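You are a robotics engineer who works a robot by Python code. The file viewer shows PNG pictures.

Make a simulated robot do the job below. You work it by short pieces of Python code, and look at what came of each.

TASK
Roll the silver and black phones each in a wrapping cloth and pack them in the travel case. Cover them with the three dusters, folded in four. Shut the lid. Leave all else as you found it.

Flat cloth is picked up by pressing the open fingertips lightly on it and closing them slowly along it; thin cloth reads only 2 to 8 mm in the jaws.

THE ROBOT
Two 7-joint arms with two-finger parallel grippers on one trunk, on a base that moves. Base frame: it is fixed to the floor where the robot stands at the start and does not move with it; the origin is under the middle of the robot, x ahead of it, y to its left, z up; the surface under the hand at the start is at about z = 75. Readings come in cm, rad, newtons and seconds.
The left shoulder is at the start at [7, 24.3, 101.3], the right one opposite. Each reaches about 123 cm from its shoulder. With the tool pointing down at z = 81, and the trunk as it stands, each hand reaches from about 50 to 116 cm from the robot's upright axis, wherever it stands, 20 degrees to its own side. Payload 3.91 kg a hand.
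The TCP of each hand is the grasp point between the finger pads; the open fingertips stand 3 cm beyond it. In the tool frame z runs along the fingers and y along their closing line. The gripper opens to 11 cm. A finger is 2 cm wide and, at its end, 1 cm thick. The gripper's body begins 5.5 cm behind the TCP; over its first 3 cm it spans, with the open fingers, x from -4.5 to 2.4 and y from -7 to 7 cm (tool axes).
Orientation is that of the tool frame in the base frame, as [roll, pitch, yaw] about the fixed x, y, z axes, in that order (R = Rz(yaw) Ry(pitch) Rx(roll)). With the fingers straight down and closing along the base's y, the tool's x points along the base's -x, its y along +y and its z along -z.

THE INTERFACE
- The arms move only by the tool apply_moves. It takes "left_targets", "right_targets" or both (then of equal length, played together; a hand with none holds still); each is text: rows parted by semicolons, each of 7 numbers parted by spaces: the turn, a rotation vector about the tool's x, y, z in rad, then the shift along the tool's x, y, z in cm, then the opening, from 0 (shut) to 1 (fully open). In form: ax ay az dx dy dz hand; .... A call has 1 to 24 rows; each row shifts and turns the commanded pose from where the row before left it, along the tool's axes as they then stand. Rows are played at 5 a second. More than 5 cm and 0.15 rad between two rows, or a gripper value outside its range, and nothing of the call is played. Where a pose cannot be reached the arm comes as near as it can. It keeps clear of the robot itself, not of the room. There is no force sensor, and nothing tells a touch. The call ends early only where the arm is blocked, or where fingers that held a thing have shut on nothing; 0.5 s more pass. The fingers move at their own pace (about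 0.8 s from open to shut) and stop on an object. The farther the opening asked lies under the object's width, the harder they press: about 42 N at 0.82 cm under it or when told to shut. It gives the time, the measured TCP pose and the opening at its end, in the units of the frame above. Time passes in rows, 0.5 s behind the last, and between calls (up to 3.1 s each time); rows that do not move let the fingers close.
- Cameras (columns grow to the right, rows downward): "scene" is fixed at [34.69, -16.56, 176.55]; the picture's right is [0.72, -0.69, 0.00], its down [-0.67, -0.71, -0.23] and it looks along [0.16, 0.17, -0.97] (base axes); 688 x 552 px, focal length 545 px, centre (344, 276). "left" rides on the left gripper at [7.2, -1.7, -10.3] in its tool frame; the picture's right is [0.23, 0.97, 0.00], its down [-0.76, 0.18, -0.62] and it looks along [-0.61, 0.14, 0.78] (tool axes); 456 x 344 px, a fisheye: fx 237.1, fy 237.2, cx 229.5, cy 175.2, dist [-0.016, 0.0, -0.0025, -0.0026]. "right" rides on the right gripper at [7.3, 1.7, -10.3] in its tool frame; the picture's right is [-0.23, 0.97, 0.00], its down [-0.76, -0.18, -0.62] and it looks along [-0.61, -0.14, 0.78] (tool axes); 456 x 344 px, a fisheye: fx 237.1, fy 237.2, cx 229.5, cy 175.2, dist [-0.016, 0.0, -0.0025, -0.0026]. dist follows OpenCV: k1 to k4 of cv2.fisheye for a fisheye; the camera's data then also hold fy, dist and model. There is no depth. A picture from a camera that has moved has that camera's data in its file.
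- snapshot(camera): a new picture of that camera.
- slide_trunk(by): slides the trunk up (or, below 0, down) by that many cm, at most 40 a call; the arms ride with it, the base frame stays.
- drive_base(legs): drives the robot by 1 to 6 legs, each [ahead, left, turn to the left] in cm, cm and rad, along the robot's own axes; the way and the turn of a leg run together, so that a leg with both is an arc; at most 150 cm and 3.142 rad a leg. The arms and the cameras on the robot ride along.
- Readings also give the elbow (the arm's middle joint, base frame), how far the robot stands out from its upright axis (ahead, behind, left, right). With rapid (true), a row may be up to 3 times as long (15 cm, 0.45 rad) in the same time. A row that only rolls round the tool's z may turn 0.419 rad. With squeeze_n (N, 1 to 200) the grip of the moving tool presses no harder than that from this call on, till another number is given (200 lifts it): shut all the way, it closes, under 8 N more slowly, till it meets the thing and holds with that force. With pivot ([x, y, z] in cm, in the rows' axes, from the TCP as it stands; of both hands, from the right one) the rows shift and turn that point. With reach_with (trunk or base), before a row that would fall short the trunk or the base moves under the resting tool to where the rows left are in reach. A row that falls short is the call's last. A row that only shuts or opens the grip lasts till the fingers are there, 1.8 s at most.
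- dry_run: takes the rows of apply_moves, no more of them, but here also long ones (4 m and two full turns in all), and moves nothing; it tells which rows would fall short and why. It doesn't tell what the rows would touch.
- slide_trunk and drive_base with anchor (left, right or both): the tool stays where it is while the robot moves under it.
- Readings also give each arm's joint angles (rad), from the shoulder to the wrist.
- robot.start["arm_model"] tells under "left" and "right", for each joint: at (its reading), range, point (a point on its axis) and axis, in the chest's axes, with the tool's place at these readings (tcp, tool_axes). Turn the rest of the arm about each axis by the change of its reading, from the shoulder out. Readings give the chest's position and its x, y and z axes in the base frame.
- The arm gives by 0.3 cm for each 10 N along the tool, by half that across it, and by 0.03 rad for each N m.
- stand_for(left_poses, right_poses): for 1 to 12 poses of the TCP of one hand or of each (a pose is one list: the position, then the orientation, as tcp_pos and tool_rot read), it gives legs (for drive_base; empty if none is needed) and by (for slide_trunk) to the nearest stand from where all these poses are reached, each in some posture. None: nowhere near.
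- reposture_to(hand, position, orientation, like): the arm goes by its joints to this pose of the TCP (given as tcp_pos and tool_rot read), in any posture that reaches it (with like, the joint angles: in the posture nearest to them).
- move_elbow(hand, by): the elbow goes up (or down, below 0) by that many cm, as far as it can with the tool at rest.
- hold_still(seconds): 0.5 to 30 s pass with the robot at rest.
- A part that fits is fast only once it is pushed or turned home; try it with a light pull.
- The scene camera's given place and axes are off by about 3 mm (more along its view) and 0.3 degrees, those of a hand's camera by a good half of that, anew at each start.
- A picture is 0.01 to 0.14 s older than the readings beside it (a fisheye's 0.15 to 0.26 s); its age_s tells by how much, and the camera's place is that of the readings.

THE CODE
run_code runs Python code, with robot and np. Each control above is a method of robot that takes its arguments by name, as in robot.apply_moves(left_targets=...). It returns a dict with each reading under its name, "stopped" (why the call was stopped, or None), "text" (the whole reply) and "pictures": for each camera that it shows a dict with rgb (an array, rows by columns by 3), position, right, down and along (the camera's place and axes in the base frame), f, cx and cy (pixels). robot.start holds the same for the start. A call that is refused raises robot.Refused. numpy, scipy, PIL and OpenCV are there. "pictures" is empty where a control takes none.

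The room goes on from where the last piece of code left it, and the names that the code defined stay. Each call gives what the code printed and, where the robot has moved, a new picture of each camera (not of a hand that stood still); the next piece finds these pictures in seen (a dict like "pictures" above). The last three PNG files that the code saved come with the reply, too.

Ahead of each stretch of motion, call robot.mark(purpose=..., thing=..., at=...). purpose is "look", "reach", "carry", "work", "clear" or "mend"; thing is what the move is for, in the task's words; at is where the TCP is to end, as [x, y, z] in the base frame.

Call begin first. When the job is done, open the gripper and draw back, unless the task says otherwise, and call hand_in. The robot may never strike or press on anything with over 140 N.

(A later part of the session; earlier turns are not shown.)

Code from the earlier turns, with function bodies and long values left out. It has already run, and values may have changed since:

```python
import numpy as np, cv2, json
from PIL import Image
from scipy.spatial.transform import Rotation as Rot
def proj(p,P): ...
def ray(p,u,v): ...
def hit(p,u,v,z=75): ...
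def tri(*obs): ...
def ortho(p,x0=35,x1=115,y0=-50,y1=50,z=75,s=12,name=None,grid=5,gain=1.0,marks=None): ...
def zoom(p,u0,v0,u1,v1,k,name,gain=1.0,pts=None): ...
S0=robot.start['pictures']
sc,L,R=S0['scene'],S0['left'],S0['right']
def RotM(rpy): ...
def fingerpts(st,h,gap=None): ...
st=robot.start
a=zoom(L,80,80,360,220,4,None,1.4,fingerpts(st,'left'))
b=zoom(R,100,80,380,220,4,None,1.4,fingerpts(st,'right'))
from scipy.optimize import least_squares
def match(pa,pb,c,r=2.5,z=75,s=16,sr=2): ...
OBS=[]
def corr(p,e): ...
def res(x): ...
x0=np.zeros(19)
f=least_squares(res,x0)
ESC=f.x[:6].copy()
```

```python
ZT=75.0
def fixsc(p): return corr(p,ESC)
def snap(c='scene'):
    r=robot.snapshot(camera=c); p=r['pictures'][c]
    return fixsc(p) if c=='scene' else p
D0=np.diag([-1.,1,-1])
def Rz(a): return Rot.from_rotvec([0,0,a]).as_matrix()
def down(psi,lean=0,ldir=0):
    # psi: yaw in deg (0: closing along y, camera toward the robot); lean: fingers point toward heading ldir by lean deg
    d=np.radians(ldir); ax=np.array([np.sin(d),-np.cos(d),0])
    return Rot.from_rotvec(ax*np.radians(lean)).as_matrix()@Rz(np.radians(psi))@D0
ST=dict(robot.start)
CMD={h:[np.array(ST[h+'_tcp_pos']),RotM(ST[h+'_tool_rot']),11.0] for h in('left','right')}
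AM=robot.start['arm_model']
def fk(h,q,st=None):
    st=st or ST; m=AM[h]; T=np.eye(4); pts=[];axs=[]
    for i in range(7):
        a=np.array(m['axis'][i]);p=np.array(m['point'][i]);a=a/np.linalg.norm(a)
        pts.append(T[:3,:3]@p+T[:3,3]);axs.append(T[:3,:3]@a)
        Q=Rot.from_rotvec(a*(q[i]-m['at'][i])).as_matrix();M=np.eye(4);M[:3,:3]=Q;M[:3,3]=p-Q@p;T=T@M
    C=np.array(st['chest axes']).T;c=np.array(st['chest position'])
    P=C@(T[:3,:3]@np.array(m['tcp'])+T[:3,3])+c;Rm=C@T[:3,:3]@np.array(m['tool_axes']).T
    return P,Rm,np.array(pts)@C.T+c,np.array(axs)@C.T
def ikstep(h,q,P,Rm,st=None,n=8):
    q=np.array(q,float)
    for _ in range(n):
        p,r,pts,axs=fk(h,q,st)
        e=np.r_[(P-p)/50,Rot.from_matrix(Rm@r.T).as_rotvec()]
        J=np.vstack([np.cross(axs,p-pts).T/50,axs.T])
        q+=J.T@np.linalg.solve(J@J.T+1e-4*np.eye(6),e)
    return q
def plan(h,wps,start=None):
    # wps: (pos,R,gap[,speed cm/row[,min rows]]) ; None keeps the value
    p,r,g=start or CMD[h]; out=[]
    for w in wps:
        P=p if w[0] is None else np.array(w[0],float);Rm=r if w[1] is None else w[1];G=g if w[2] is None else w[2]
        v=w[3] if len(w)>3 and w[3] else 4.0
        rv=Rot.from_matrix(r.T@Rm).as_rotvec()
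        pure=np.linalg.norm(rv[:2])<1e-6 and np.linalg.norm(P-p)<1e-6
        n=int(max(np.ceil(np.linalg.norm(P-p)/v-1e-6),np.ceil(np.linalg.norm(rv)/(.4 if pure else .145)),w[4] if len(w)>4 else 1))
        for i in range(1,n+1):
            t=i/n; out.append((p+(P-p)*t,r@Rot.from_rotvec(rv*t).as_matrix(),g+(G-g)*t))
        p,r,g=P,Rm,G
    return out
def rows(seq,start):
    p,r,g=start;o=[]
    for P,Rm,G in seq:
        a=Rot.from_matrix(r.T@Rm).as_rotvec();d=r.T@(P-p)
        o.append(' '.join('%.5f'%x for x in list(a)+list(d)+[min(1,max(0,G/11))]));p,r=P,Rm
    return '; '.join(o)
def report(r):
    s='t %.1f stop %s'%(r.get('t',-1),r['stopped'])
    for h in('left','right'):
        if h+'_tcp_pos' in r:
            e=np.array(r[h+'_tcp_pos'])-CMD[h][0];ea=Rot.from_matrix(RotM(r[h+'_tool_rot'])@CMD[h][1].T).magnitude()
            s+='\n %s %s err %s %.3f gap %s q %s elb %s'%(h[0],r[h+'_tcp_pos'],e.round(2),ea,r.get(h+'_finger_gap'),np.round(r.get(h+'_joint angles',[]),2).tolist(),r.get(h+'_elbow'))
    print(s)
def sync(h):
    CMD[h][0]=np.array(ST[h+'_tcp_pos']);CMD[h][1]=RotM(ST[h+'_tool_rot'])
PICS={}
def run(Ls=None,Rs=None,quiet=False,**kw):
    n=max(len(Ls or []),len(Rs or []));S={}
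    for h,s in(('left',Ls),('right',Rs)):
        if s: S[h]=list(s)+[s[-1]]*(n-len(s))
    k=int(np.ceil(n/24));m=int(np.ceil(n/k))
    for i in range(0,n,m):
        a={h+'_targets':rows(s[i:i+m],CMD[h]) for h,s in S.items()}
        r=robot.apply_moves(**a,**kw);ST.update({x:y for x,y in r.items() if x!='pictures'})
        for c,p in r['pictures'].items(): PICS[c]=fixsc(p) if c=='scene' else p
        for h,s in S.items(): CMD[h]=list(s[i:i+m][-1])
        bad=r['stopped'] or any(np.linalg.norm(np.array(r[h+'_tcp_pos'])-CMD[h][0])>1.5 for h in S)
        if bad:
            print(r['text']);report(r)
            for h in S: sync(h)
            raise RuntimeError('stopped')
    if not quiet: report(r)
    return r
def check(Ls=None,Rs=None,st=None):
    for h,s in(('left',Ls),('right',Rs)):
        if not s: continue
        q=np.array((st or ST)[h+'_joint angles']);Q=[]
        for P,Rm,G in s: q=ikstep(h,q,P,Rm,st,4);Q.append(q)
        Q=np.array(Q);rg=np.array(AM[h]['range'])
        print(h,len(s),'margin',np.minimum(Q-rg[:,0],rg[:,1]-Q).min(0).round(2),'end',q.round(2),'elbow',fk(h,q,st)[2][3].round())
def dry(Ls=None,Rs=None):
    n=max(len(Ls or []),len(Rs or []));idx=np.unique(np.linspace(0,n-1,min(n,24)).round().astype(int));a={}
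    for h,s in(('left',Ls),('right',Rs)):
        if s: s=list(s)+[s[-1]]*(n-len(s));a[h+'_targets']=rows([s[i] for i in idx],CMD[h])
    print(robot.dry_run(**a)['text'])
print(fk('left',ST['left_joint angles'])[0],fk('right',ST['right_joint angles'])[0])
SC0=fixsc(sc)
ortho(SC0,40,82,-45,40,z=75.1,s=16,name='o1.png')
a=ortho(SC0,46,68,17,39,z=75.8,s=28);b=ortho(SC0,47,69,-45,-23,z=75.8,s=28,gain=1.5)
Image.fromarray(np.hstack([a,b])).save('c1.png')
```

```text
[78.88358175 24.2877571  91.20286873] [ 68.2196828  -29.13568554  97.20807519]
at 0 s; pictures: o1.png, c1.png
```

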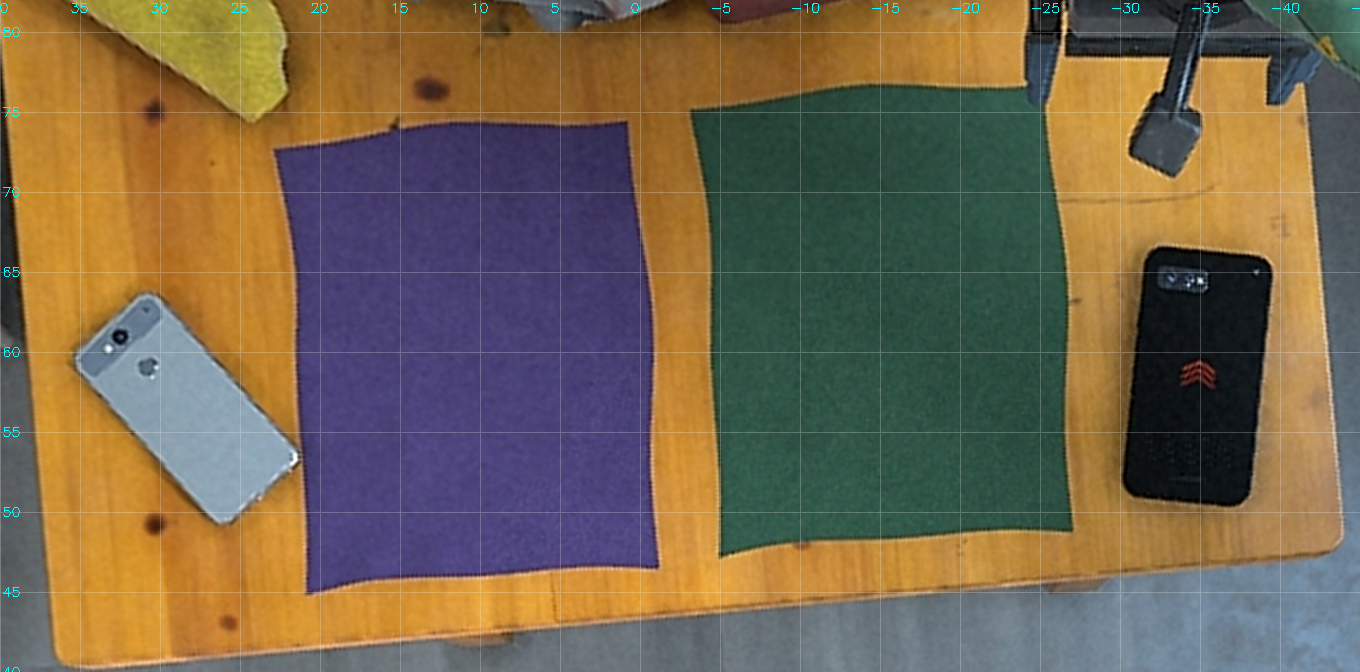

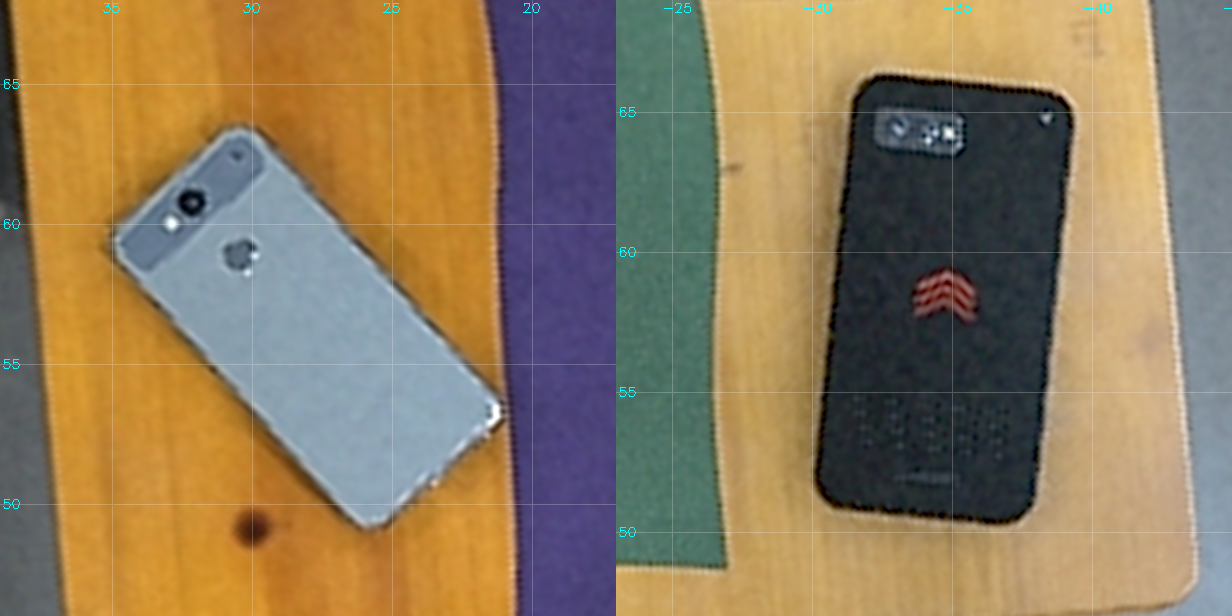

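```python
def upd(r):
    ST.update({x:y for x,y in r.items() if x!='pictures'});report(r)
robot.mark(purpose='reach',thing='silver and black phones',at=[56.35,28.1,78.2])
r=robot.slide_trunk(by=22,anchor='both');upd(r)
Ls=plan('left',[([56.35,28.1,86],down(-137.7),9.5)])
Rs=plan('right',[([58.3,-34.7,86],down(-5.6),10.5,4,len(Ls))])
check(Ls,Rs);dry(Ls,Rs)
```

```text
t 3.8 stop None
 l [79.79, 24.15, 90.4] err [ 0.02 -0.03 -0.05] 0.002 gap 11.0 q [1.41, 0.82, -1.59, 1.74, 1.43, -1.45, 0.92] elb [45.9, 61.4, 116.7]
 r [69.13, -29.23, 96.38] err [-0.04 -0.01 -0.08] 0.000 gap 11.0 q [1.59, 1.03, -1.73, 2.02, -1.63, 1.44, -2.14] elb [38.1, -68.7, 122.9]
left 17 margin [1.56 1.23 0.77 0.28 1.43 0.57 1.76] end [ 1.41  1.11 -1.79  2.23  1.28 -1.33 -1.24] elbow [ 34.  71. 118.]
right 17 margin [1.39 1.37 0.74 0.34 1.04 0.58 0.85] end [ 1.45  1.2  -1.83  2.17 -1.82  1.3  -2.03] elbow [ 30. -73. 119.]
every row is in reach
at 4 s; pictures: scene
```

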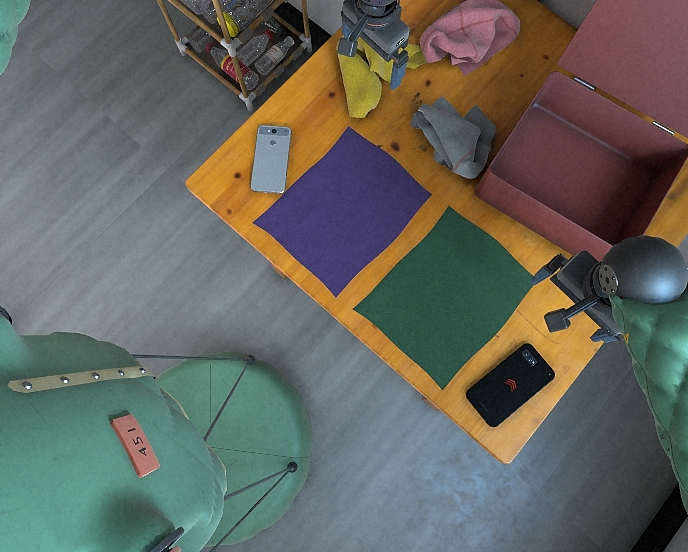

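```python
r=run(Ls,Rs)
a=ortho(PICS['left'],44,68,16,40,z=75.8,s=26,marks=[(56.35,28.1)]);b=ortho(PICS['right'],46,70,-47,-23,z=76,s=26,gain=1.5,marks=[(58.3,-34.7)])
Image.fromarray(np.hstack([a,b])).save('c1.png')
SC1=PICS['scene'];L1=PICS['left'];R1=PICS['right']
ortho(SC1,72,122,-40,42,z=76,s=16,name='o1.png',gain=1.2)
```

```text
t 8.4 stop None
 l [56.14, 28.15, 86.21] err [-0.21  0.05  0.21] 0.004 gap 9.5 q [1.4, 1.12, -1.77, 2.25, 1.27, -1.34, -1.23] elb [33.2, 71.4, 118.0]
 r [58.17, -34.64, 86.08] err [-0.13  0.06  0.08] 0.002 gap 10.69 q [1.44, 1.21, -1.82, 2.19, -1.83, 1.3, -2.02] elb [29.3, -73.5, 119.7]
Traceback (most recent call last):
  File "code8", line 3, in <module>
    a=ortho(PICS['left'],44,68,16,40,z=75.8,s=26,marks=[(56.35,28.1)]);b=ortho(PICS['right'],46,70,-47,-23,z=76,s=26,gain=1.5,marks=[(58.3,-34.7)])
            ~~~~^^^^^^^^
KeyError: 'left'
at 8 s; pictures: scene, right, left
```

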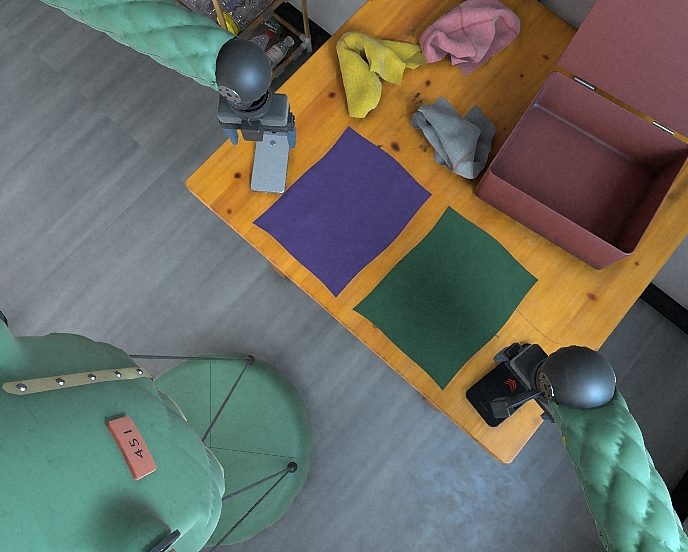

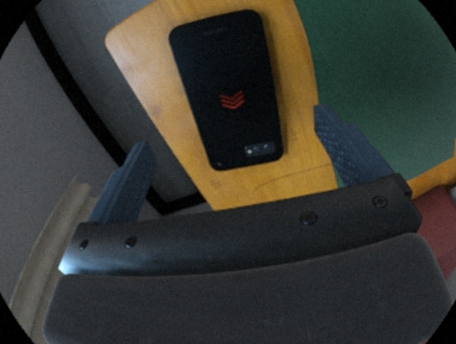

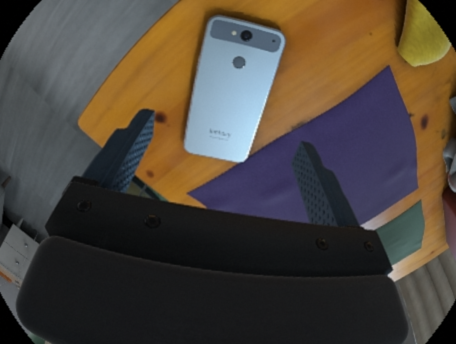

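```python
def snaps():
    return snap('scene'),snap('left'),snap('right')
SC1,L1,R1=snaps()
a=ortho(L1,44,68,16,40,z=75.8,s=26,marks=[(56.35,28.1)]);b=ortho(R1,46,70,-47,-23,z=76,s=26,gain=1.5,marks=[(58.3,-34.7)])
Image.fromarray(np.hstack([a,b])).save('c1.png')
ortho(SC1,72,122,-40,42,z=76,s=16,name='o1.png',gain=1.2)
print(robot.snapshot(camera='left')['text'])
```

```text
taken
at 8 s; pictures: c1.png, o1.png
```

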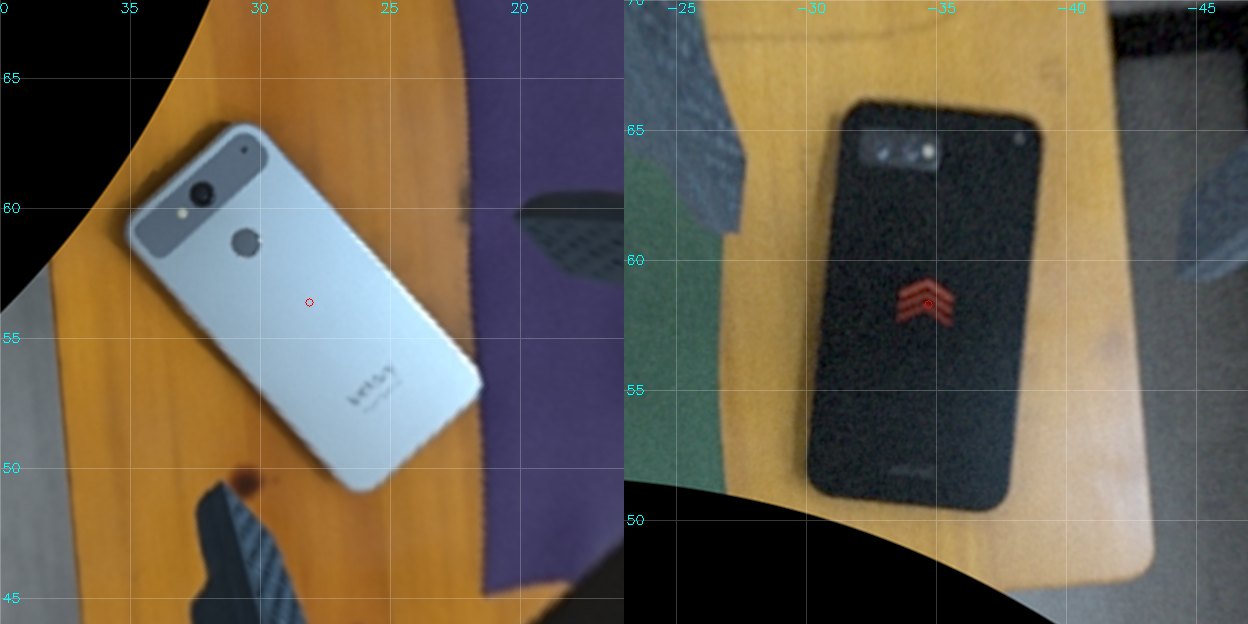

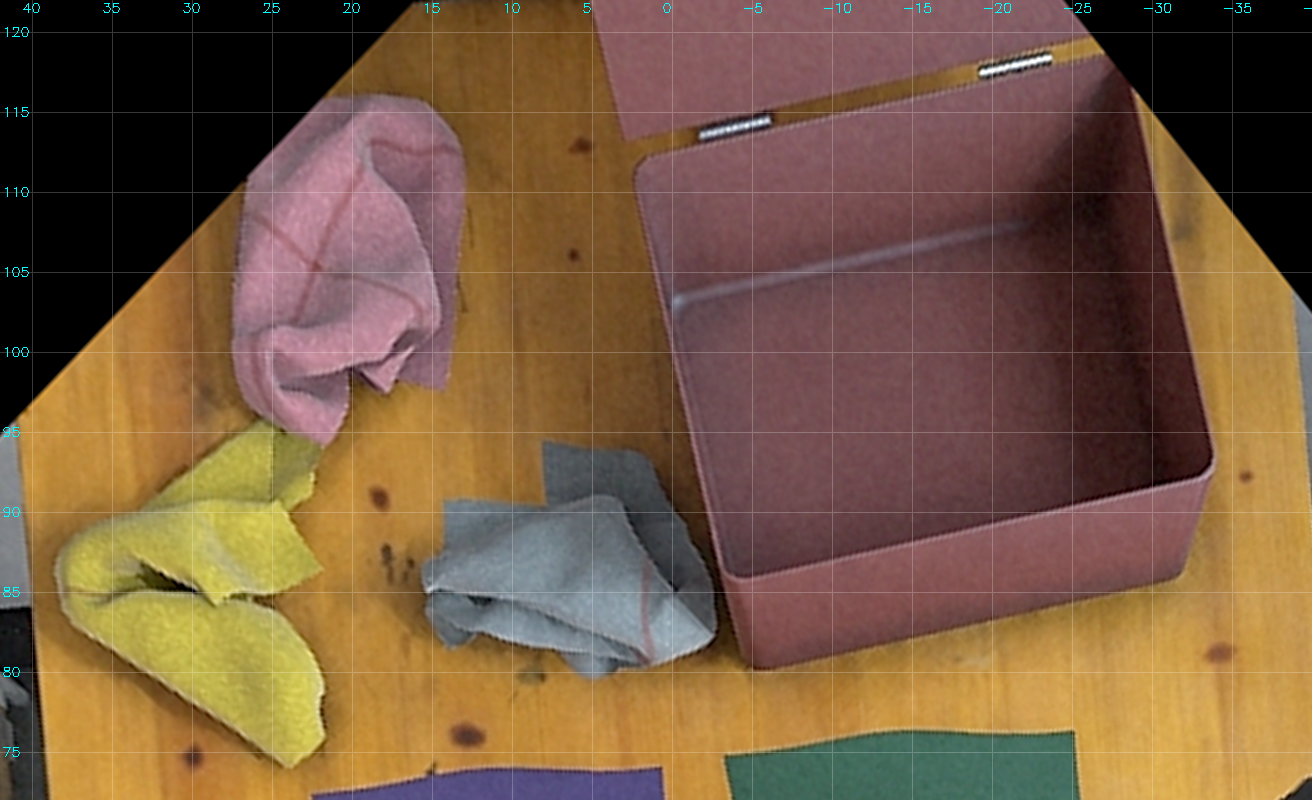

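```python
Ls=plan('left',[([56.35,28.3,79],None,9.3,4),([56.35,28.3,78.0],None,None,1)])
Rs=plan('right',[([58.4,-34.6,79],None,10.2,4),([58.4,-34.6,78.12],None,None,1)])
Ls+=[(Ls[-1][0],Ls[-1][1],9.3),(Ls[-1][0],Ls[-1][1],0)];Rs+=[(Rs[-1][0],Rs[-1][1],10.2),(Rs[-1][0],Rs[-1][1],0)]
r=run(Ls,Rs,squeeze_n=20)
print(r['text'])
```

```text
t 11.3 stop None
 l [56.24, 28.36, 78.15] err [-0.11  0.06  0.15] 0.005 gap 6.86 q [1.31, 1.08, -1.84, 2.17, 1.17, -1.24, -1.22] elb [34.4, 70.3, 115.0]
 r [58.26, -34.57, 78.2] err [-0.14  0.03  0.08] 0.003 gap 7.96 q [1.36, 1.16, -1.88, 2.12, -1.93, 1.2, -2.0] elb [31.09, -72.4, 117.0]
t: 11.3
left_tcp_pos: [56.24, 28.36, 78.15]
left_tool_rot: [-3.138, 0.003, 0.74]
left_finger_gap: 6.86
left_joint angles: [1.312, 1.08, -1.838, 2.173, 1.169, -1.243, -1.223]
left_elbow: [34.4, 70.3, 115.0]
right_tcp_pos: [58.26, -34.57, 78.2]
right_tool_rot: [-3.14, 0.002, 3.042]
right_finger_gap: 7.96
right_joint angles: [1.363, 1.159, -1.876, 2.119, -1.929, 1.197, -2.0]
right_elbow: [31.09, -72.4, 117.0]
left joints allow a turn about the tool's z of: [1.745, -4.363]
right joints allow a turn about the tool's z of: [5.061, -1.047]
trunk travel left (down, up): [-67.8, 26.2]
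robot x, y, heading: [0.06, 0.01, -0.001]
stands out: [64.0, 27.0, 79.0, 81.0]
chest position: [0.93, -0.03, 123.18]
chest axes: [[1.0, 0.0001, -0.0075], [-0.0001, 1.0, 0.0002], [0.0075, -0.0002, 1.0]]
at 11 s; pictures: scene, right, left
```

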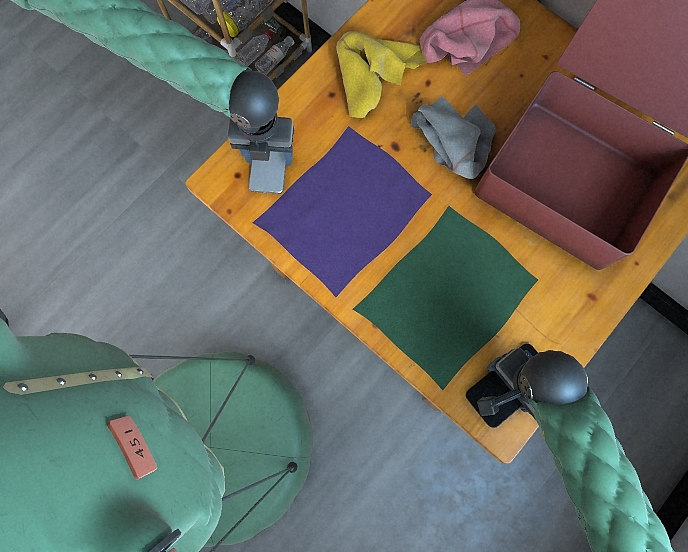

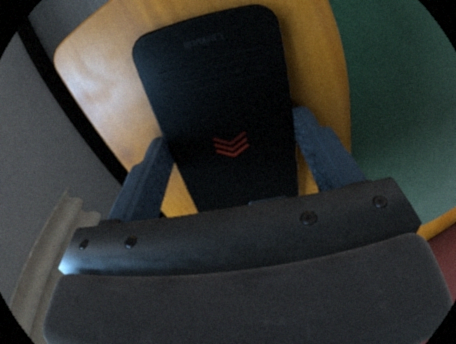

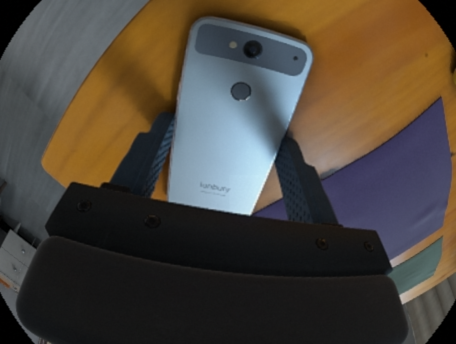

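```python
robot.mark(purpose='carry',thing='silver and black phones onto the wrapping cloths',at=[58.4,10.4,78.3])
RL=down(-85.9);RR=down(-86.1)
Rs=plan('right',[([58.5,-34.3,81.5],None,0,2.5),([61.3,-15.6,81.5],RR,0,4),([61.3,-15.6,79.2],None,0,2.5),([61.3,-15.6,78.35],None,0,1)])
Ls=plan('left',[([56.5,28,81.5],None,0,2.5),([58.5,10.35,81.5],RL,0,4,len(Rs)-4),([58.5,10.35,79.2],None,0,2.5),([58.5,10.35,78.25],None,0,1)])
print(len(Ls),len(Rs));check(Ls,Rs)
r=run(Ls,Rs)
```

```text
14 14
left 14 margin [1.62 1.13 0.74 0.33 1.64 0.6  1.77] end [ 1.23  0.73 -1.72  2.07  1.16 -1.37 -0.1 ] elbow [ 47.  58. 108.]
right 14 margin [1.57 1.21 0.7  0.39 0.92 0.64 0.98] end [ 1.26  0.81 -1.73  2.04 -1.95  1.33 -0.35] elbow [ 45. -61. 110.]
t 14.7 stop None
 l [58.36, 10.47, 78.45] err [-0.14  0.12  0.2 ] 0.004 gap 6.86 q [1.23, 0.74, -1.72, 2.1, 1.14, -1.38, -0.08] elb [46.6, 58.3, 108.8]
 r [61.17, -15.64, 78.42] err [-0.13 -0.04  0.07] 0.008 gap 7.96 q [1.25, 0.83, -1.72, 2.07, -1.97, 1.34, -0.33] elb [44.2, -61.5, 110.5]
at 15 s; pictures: scene, right, left
```

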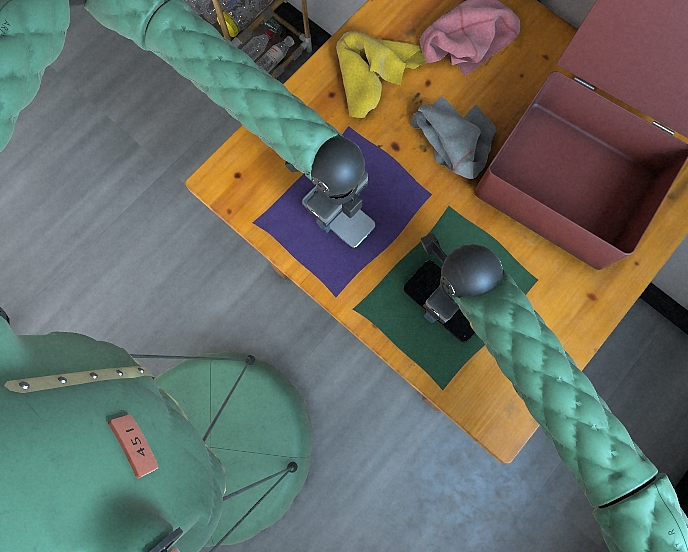

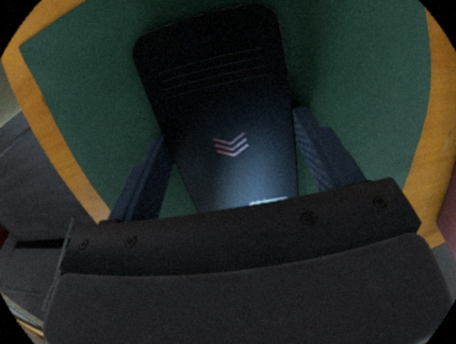

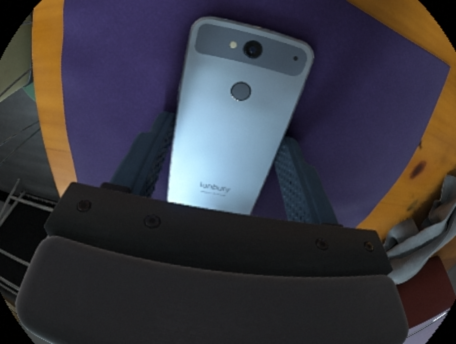

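```python
robot.mark(purpose='clear',thing='phones',at=[58.4,10.4,81])
Ls=plan('left',[(None,None,8.6),([58.5,10.35,81],None,None,3)])
Rs=plan('right',[(None,None,9.7),([61.3,-15.6,81],None,None,3)])
r=run(Ls,Rs,quiet=True)
robot.mark(purpose='reach',thing='near edge of the purple wrapping cloth',at=[48.2,18.6,77.9])
Ls=plan('left',[([48.3,18.6,81.5],None,3.6,4,6)])
Rs=plan('right',[([49.4,1.6,81.5],down(-85.9),3.6,4,6)])
check(Ls,Rs);r=run(Ls,Rs)
SC1,L1,R1=snaps()
a=ortho(L1,40,66,0,26,z=75.1,s=24,marks=[ST['left_tcp_pos']],gain=1.3);b=ortho(R1,40,66,-14,12,z=75.1,s=24,gain=1.5,marks=[ST['right_tcp_pos']])
Image.fromarray(np.hstack([a,b])).save('c1.png')
```

```text
left 6 margin [1.7  1.18 0.8  0.17 1.68 0.62 2.93] end [ 1.24  0.96 -1.77  2.34  1.1  -1.38 -0.05] elbow [ 39.  67. 112.]
right 6 margin [1.7  0.92 0.85 0.33 0.85 0.51 2.73] end [ 1.22  0.52 -1.72  2.19 -2.01  1.49  0.06] elbow [ 53. -48. 106.]
t 19.6 stop None
 l [48.12, 18.64, 81.64] err [-0.18  0.04  0.14] 0.003 gap 3.54 q [1.23, 0.97, -1.75, 2.37, 1.09, -1.4, -0.04] elb [38.5, 66.7, 111.4]
 r [49.3, 1.69, 81.51] err [-0.1   0.09  0.01] 0.002 gap 3.56 q [1.23, 0.52, -1.72, 2.21, -2.01, 1.5, 0.08] elb [52.7, -48.0, 106.4]
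at 20 s; pictures: scene, right, left, c1.png
```

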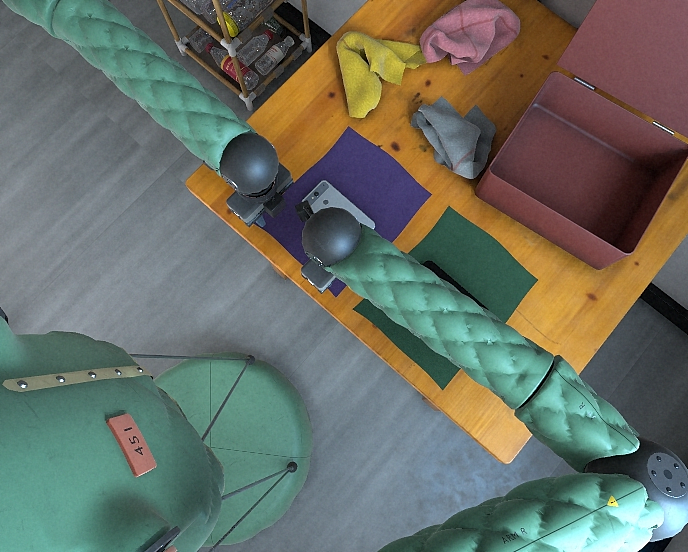

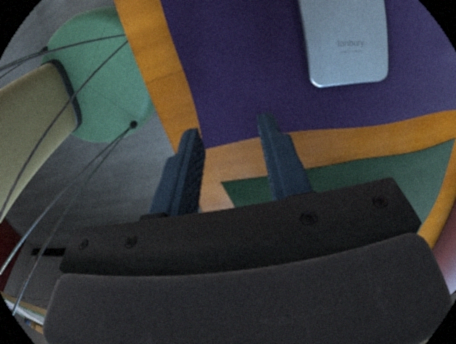

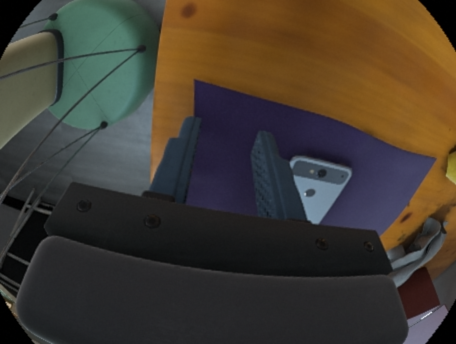

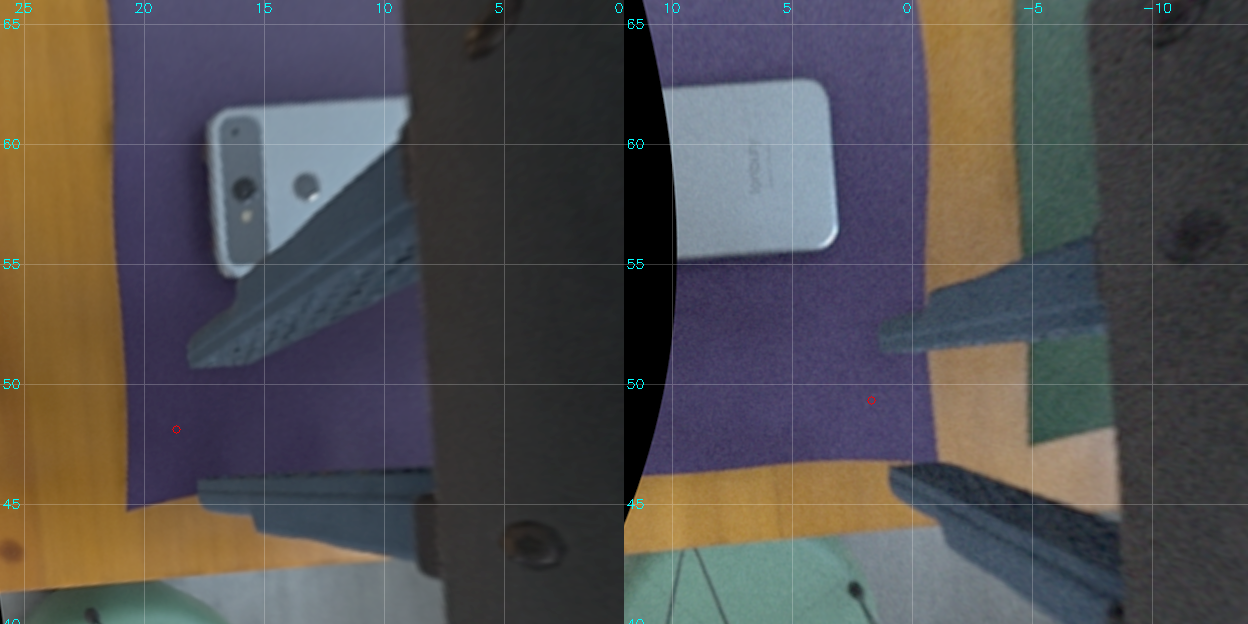

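```python
U=np.array([np.cos(np.radians(4.1)),np.sin(np.radians(4.1)),0])
pl=np.array([48.1,18.6,77.7]);pr=np.array([49.6,1.5,77.82])
Ls=plan('left',[(pl+[0,0,1],None,None,3),(pl,None,None,.5)])
Rs=plan('right',[(pr+[0,0,1],None,None,3),(pr,None,None,.5)])
r=run(Ls,Rs)
```

```text
t 20.6 stop None
 l [48.0, 18.64, 78.16] err [-0.1   0.04  0.46] 0.002 gap 3.54 q [1.19, 0.95, -1.78, 2.33, 1.03, -1.36, -0.04] elb [38.5, 66.2, 110.0]
 r [49.47, 1.63, 78.15] err [-0.13  0.13  0.33] 0.002 gap 3.56 q [1.19, 0.52, -1.75, 2.17, -2.06, 1.46, 0.06] elb [52.0, -47.9, 104.7]
at 21 s; pictures: scene, right, left
```

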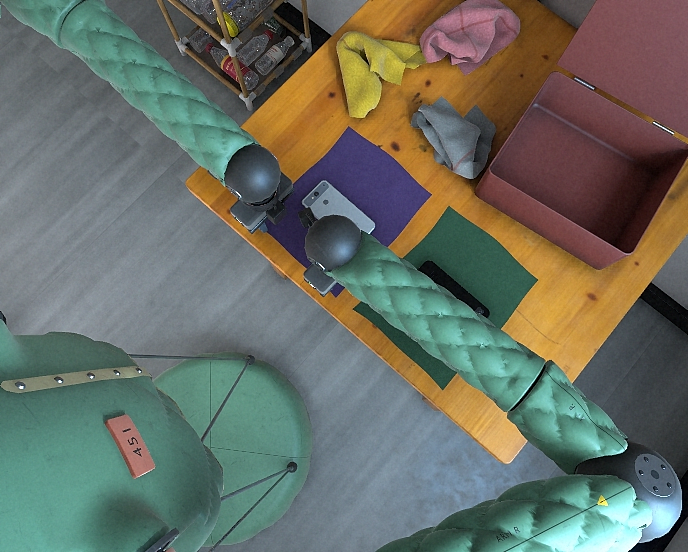

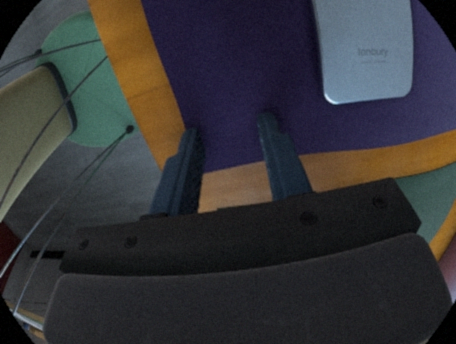

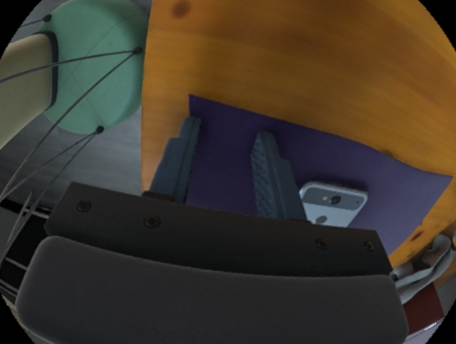

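```python
robot.mark(purpose='work',thing='purple wrapping cloth: pinch the near edge and roll it over the silver phone',at=[60,19,80])
def pinchseq(h,shift,step=.6,dz=0):
    p,r_,g=CMD[h];gs=list(np.arange(g-step,1.1,-step))+[0]
    return [(p+np.array(shift)*(1-G/g)+[0,0,dz],r_,G) for G in gs]+[(p+np.array(shift)+[0,0,dz],r_,0)]*2
Ls=pinchseq('left',U*1.5,dz=.1);Rs=pinchseq('right',U*1.5,dz=.1)
r=run(Ls,Rs,squeeze_n=30)
SC1,L1,R1=snaps()
Image.fromarray(np.hstack([zoom(L1,130,50,330,220,4,None,1.5),zoom(R1,130,50,330,220,4,None,1.5)])).save('c1.png')
```

```text
t 22.8 stop None
 l [49.46, 18.76, 78.17] err [-0.14  0.05  0.37] 0.006 gap 0.24 q [1.2, 0.95, -1.78, 2.3, 1.06, -1.35, -0.07] elb [38.8, 66.1, 110.1]
 r [50.94, 1.71, 78.16] err [-0.16  0.1   0.24] 0.007 gap 0.24 q [1.2, 0.52, -1.74, 2.14, -2.05, 1.46, 0.04] elb [52.2, -47.9, 105.0]
at 23 s; pictures: scene, right, left, c1.png
```

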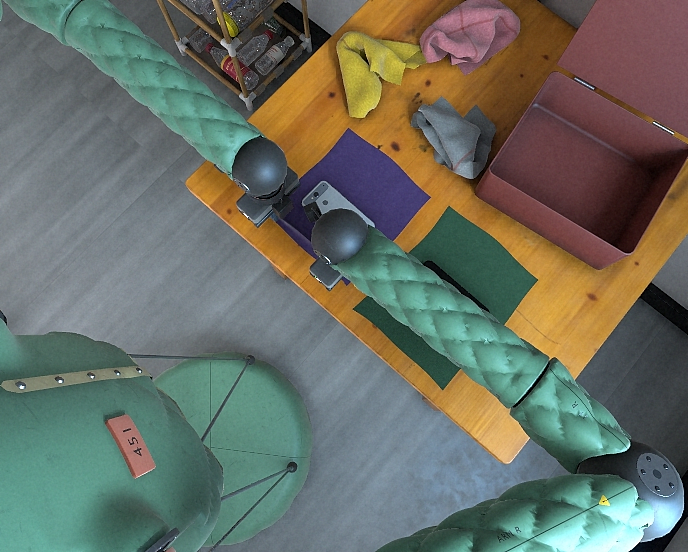

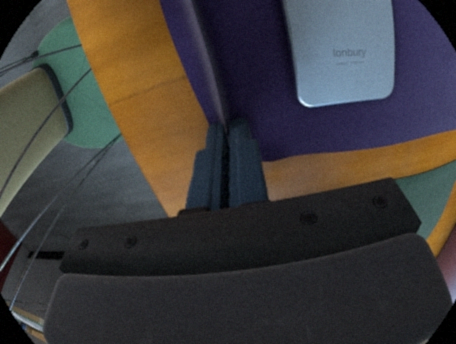

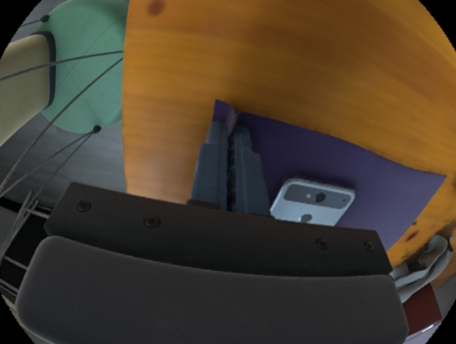

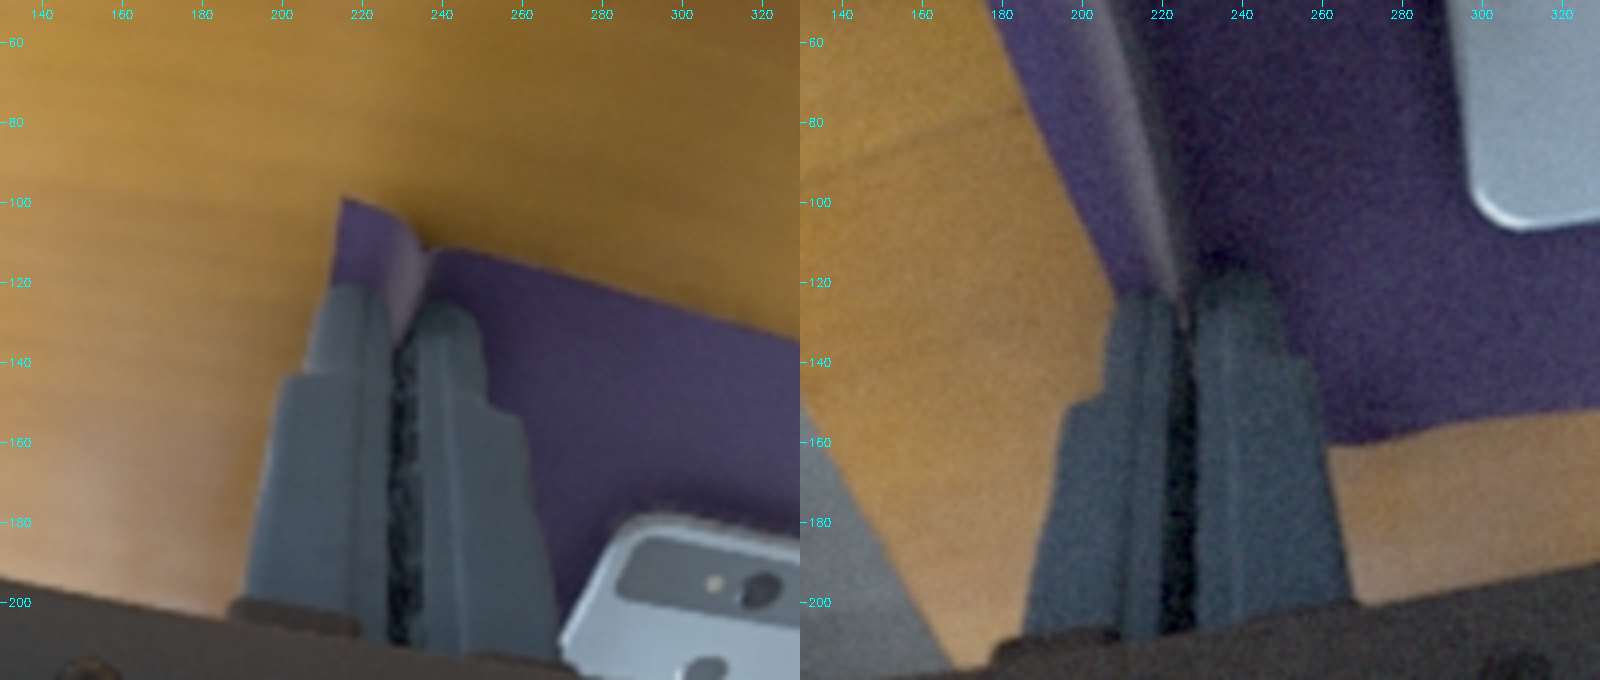

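```python
def tip(h): return CMD[h][0]+3*CMD[h][1][:,2]
def T(tp,Rm): return np.array(tp,float)-3*Rm[:,2]
def arc(h,u,rad,rad_end,zend,psi,lean_end,n=10,lean0=0):
    # fold along u about a line rad ahead of the fingertip
    t0=tip(h);c=t0+u*rad;c[2]=t0[2];out=[]
    ld=np.degrees(np.arctan2(-u[1],-u[0]))
    pe=np.arctan2(zend-c[2],rad_end);re=np.hypot(zend-c[2],rad_end)
    for i in range(1,n+1):
        t=i/n;ph=np.pi+(pe-np.pi)*t;rr=rad+(re-rad)*t+0.3*np.sin(np.pi*t)
        Rm=down(psi,lean0+(lean_end-lean0)*np.clip((t-.2)/.8,0,1),ld)
        out.append((T(c+u*rr*np.cos(ph)+[0,0,rr*np.sin(ph)],Rm),Rm,0))
    return out
Ls=arc('left',U,4.85,4.5,76.9,-85.9,40);Rs=arc('right',U,4.6,4.3,77.0,-85.9,40)
check(Ls,Rs);r=run(Ls,Rs)
```

```text
left 10 margin [1.68 1.17 0.8  0.22 0.98 0.39 2.46] end [ 1.24  0.77 -1.7   1.75  1.88 -1.62 -0.54] elbow [ 46.  59. 109.]
right 10 margin [1.73 0.8  0.83 0.38 0.84 0.32 2.57] end [ 1.19  0.4  -1.61  1.59 -1.3   1.69 -0.43] elbow [ 54. -42. 104.]
t 26.0 stop None
 l [60.81, 19.59, 79.32] err [-0.04  0.08  0.12] 0.003 gap 0.24 q [1.24, 0.79, -1.68, 1.78, 1.87, -1.62, -0.52] elb [45.3, 60.0, 109.5]
 r [61.91, 2.46, 79.29] err [ 0.01  0.08 -0.01] 0.004 gap 0.24 q [1.18, 0.41, -1.6, 1.62, -1.31, 1.69, -0.41] elb [54.2, -42.3, 103.8]
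at 26 s; pictures: scene, right, left
```

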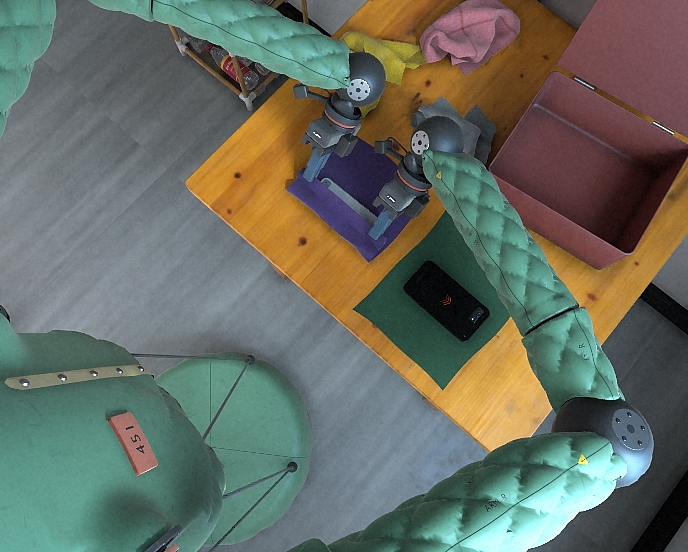

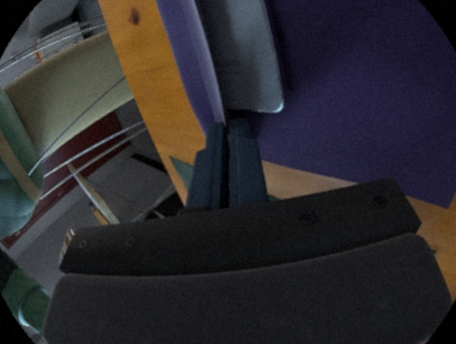

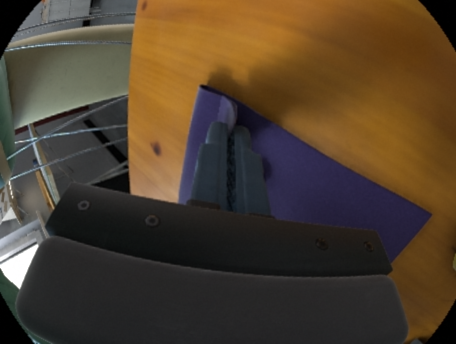

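```python
SC1,L1,R1=snaps()
zoom(SC1,270,120,440,280,7,'c1.png',1.5)
Image.fromarray(np.hstack([zoom(L1,130,0,330,220,4,None,1.6),zoom(R1,130,0,330,220,4,None,1.6)])).save('c2.png')
ortho(SC1,44,80,-8,28,z=76,s=24,name='o1.png',gain=1.3)
```

```text
at 26 s; pictures: c1.png, c2.png, o1.png
```

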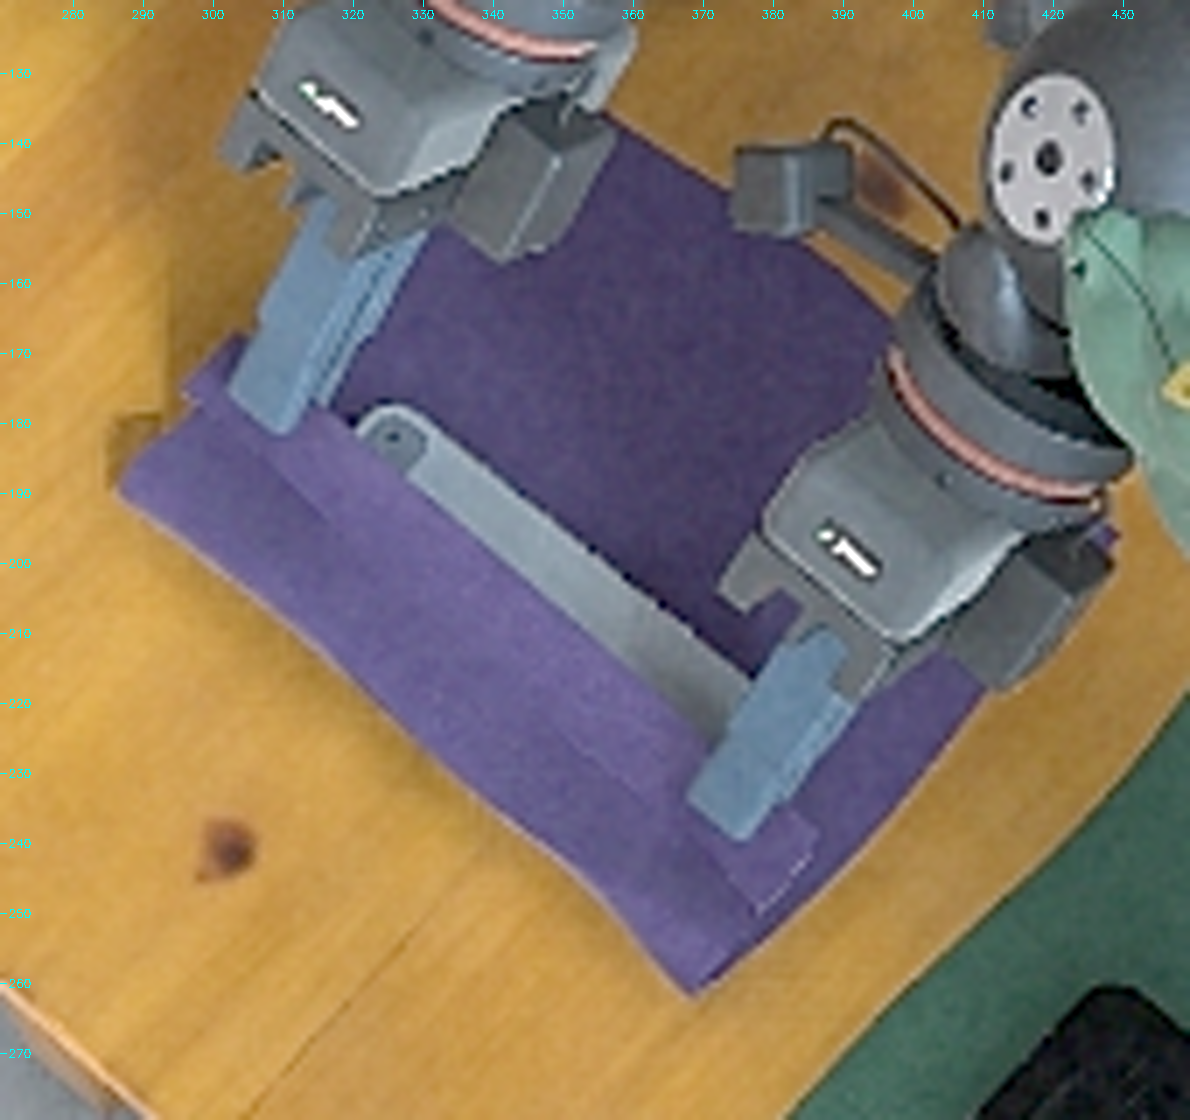

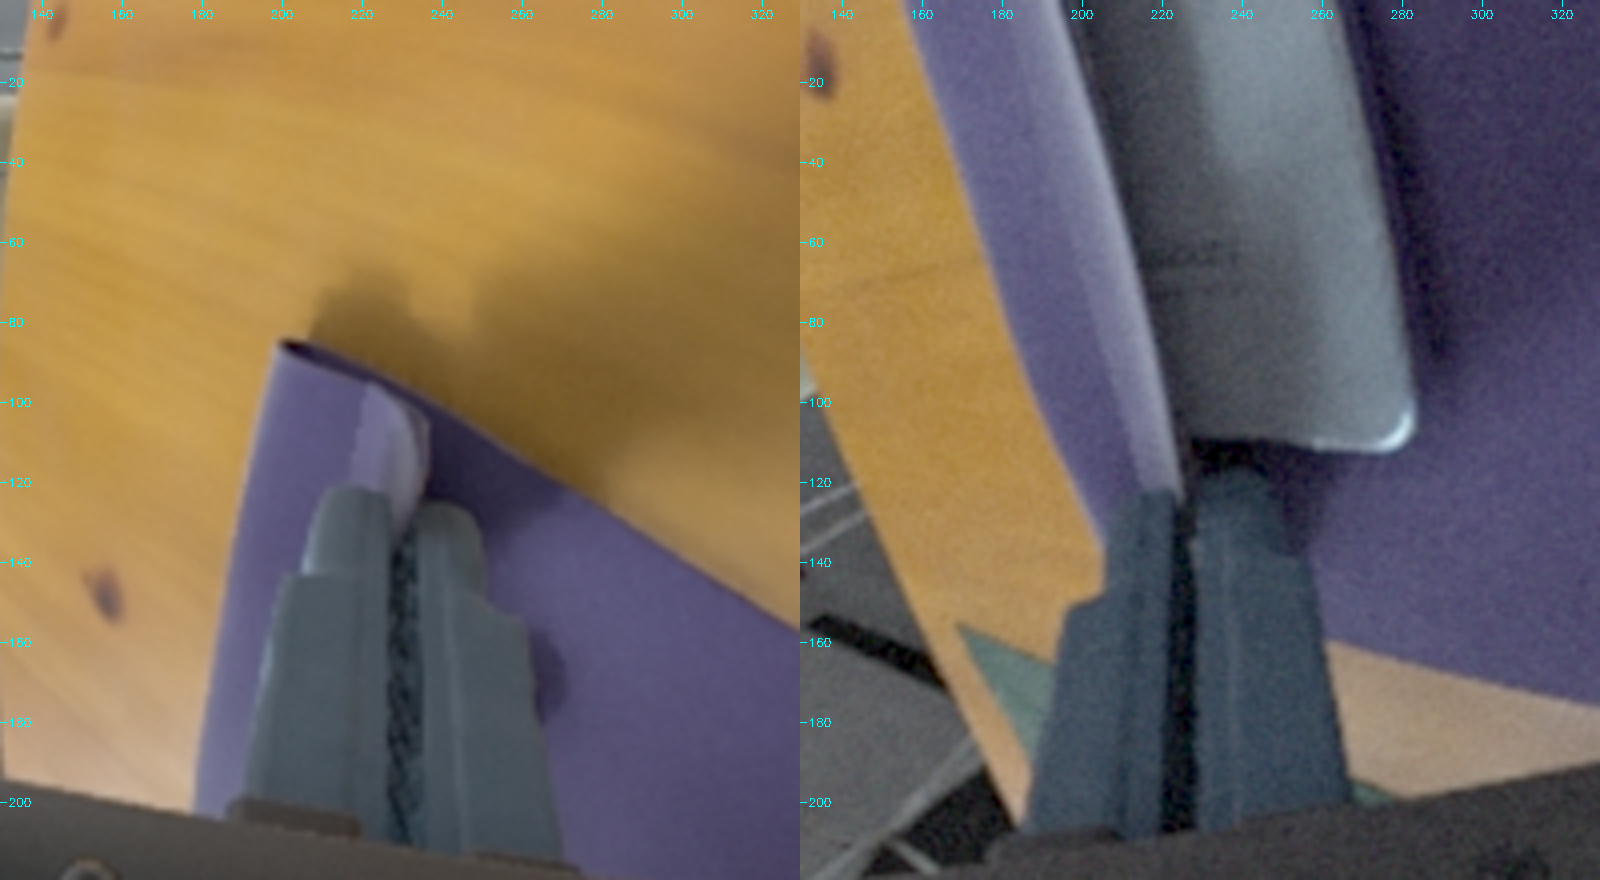

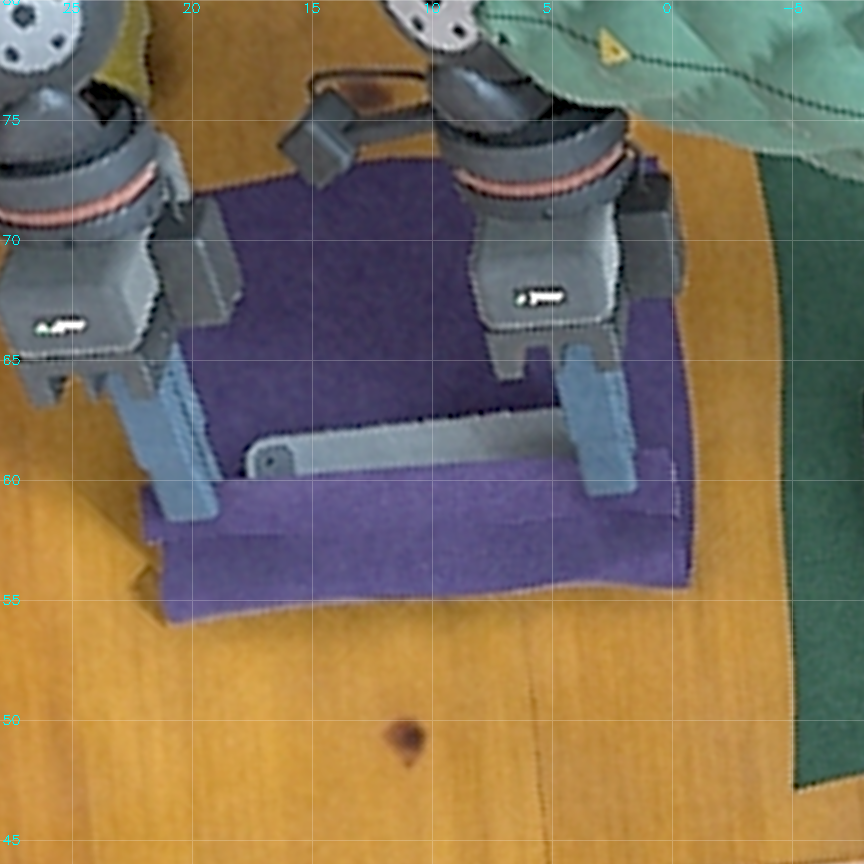

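```python
robot.mark(purpose='reach',thing='far edge of the purple wrapping cloth',at=[69.5,19.6,77.9])
R0=down(-85.9)
def rel(h,u,gap=2.4):
    p,r_,g=CMD[h]
    return [(p+[0,0,.5]+u*.3,None,gap,4,2),(p+u*3.5+[0,0,1.6],None,None,1.5)]
Ls=plan('left',rel('left',U)+[([69.5,19.7,82],R0,3.6,3,5)])
Rs=plan('right',rel('right',U)+[([70.8,2.8,82],R0,3.6,3,5)])
r=run(Ls,Rs)
SC1,L1,R1=snaps()
a=ortho(L1,52,78,2,28,z=75.1,s=24,marks=[ST['left_tcp_pos']],gain=1.3);b=ortho(R1,52,78,-12,14,z=75.1,s=24,gain=1.5,marks=[ST['right_tcp_pos']])
Image.fromarray(np.hstack([a,b])).save('c1.png')
ortho(SC1,44,80,-8,28,z=76,s=24,name='o1.png',gain=1.3)
```

```text
t 29.3 stop None
 l [69.51, 19.76, 82.07] err [0.01 0.06 0.07] 0.006 gap 3.63 q [1.33, 0.84, -1.69, 1.93, 1.3, -1.35, -0.36] elb [44.6, 62.0, 113.5]
 r [70.75, 2.91, 82.13] err [-0.05  0.11  0.13] 0.002 gap 3.63 q [1.31, 0.45, -1.66, 1.77, -1.85, 1.42, -0.29] elb [55.5, -44.6, 110.0]
at 29 s; pictures: scene, right, left, c1.png, o1.png
```

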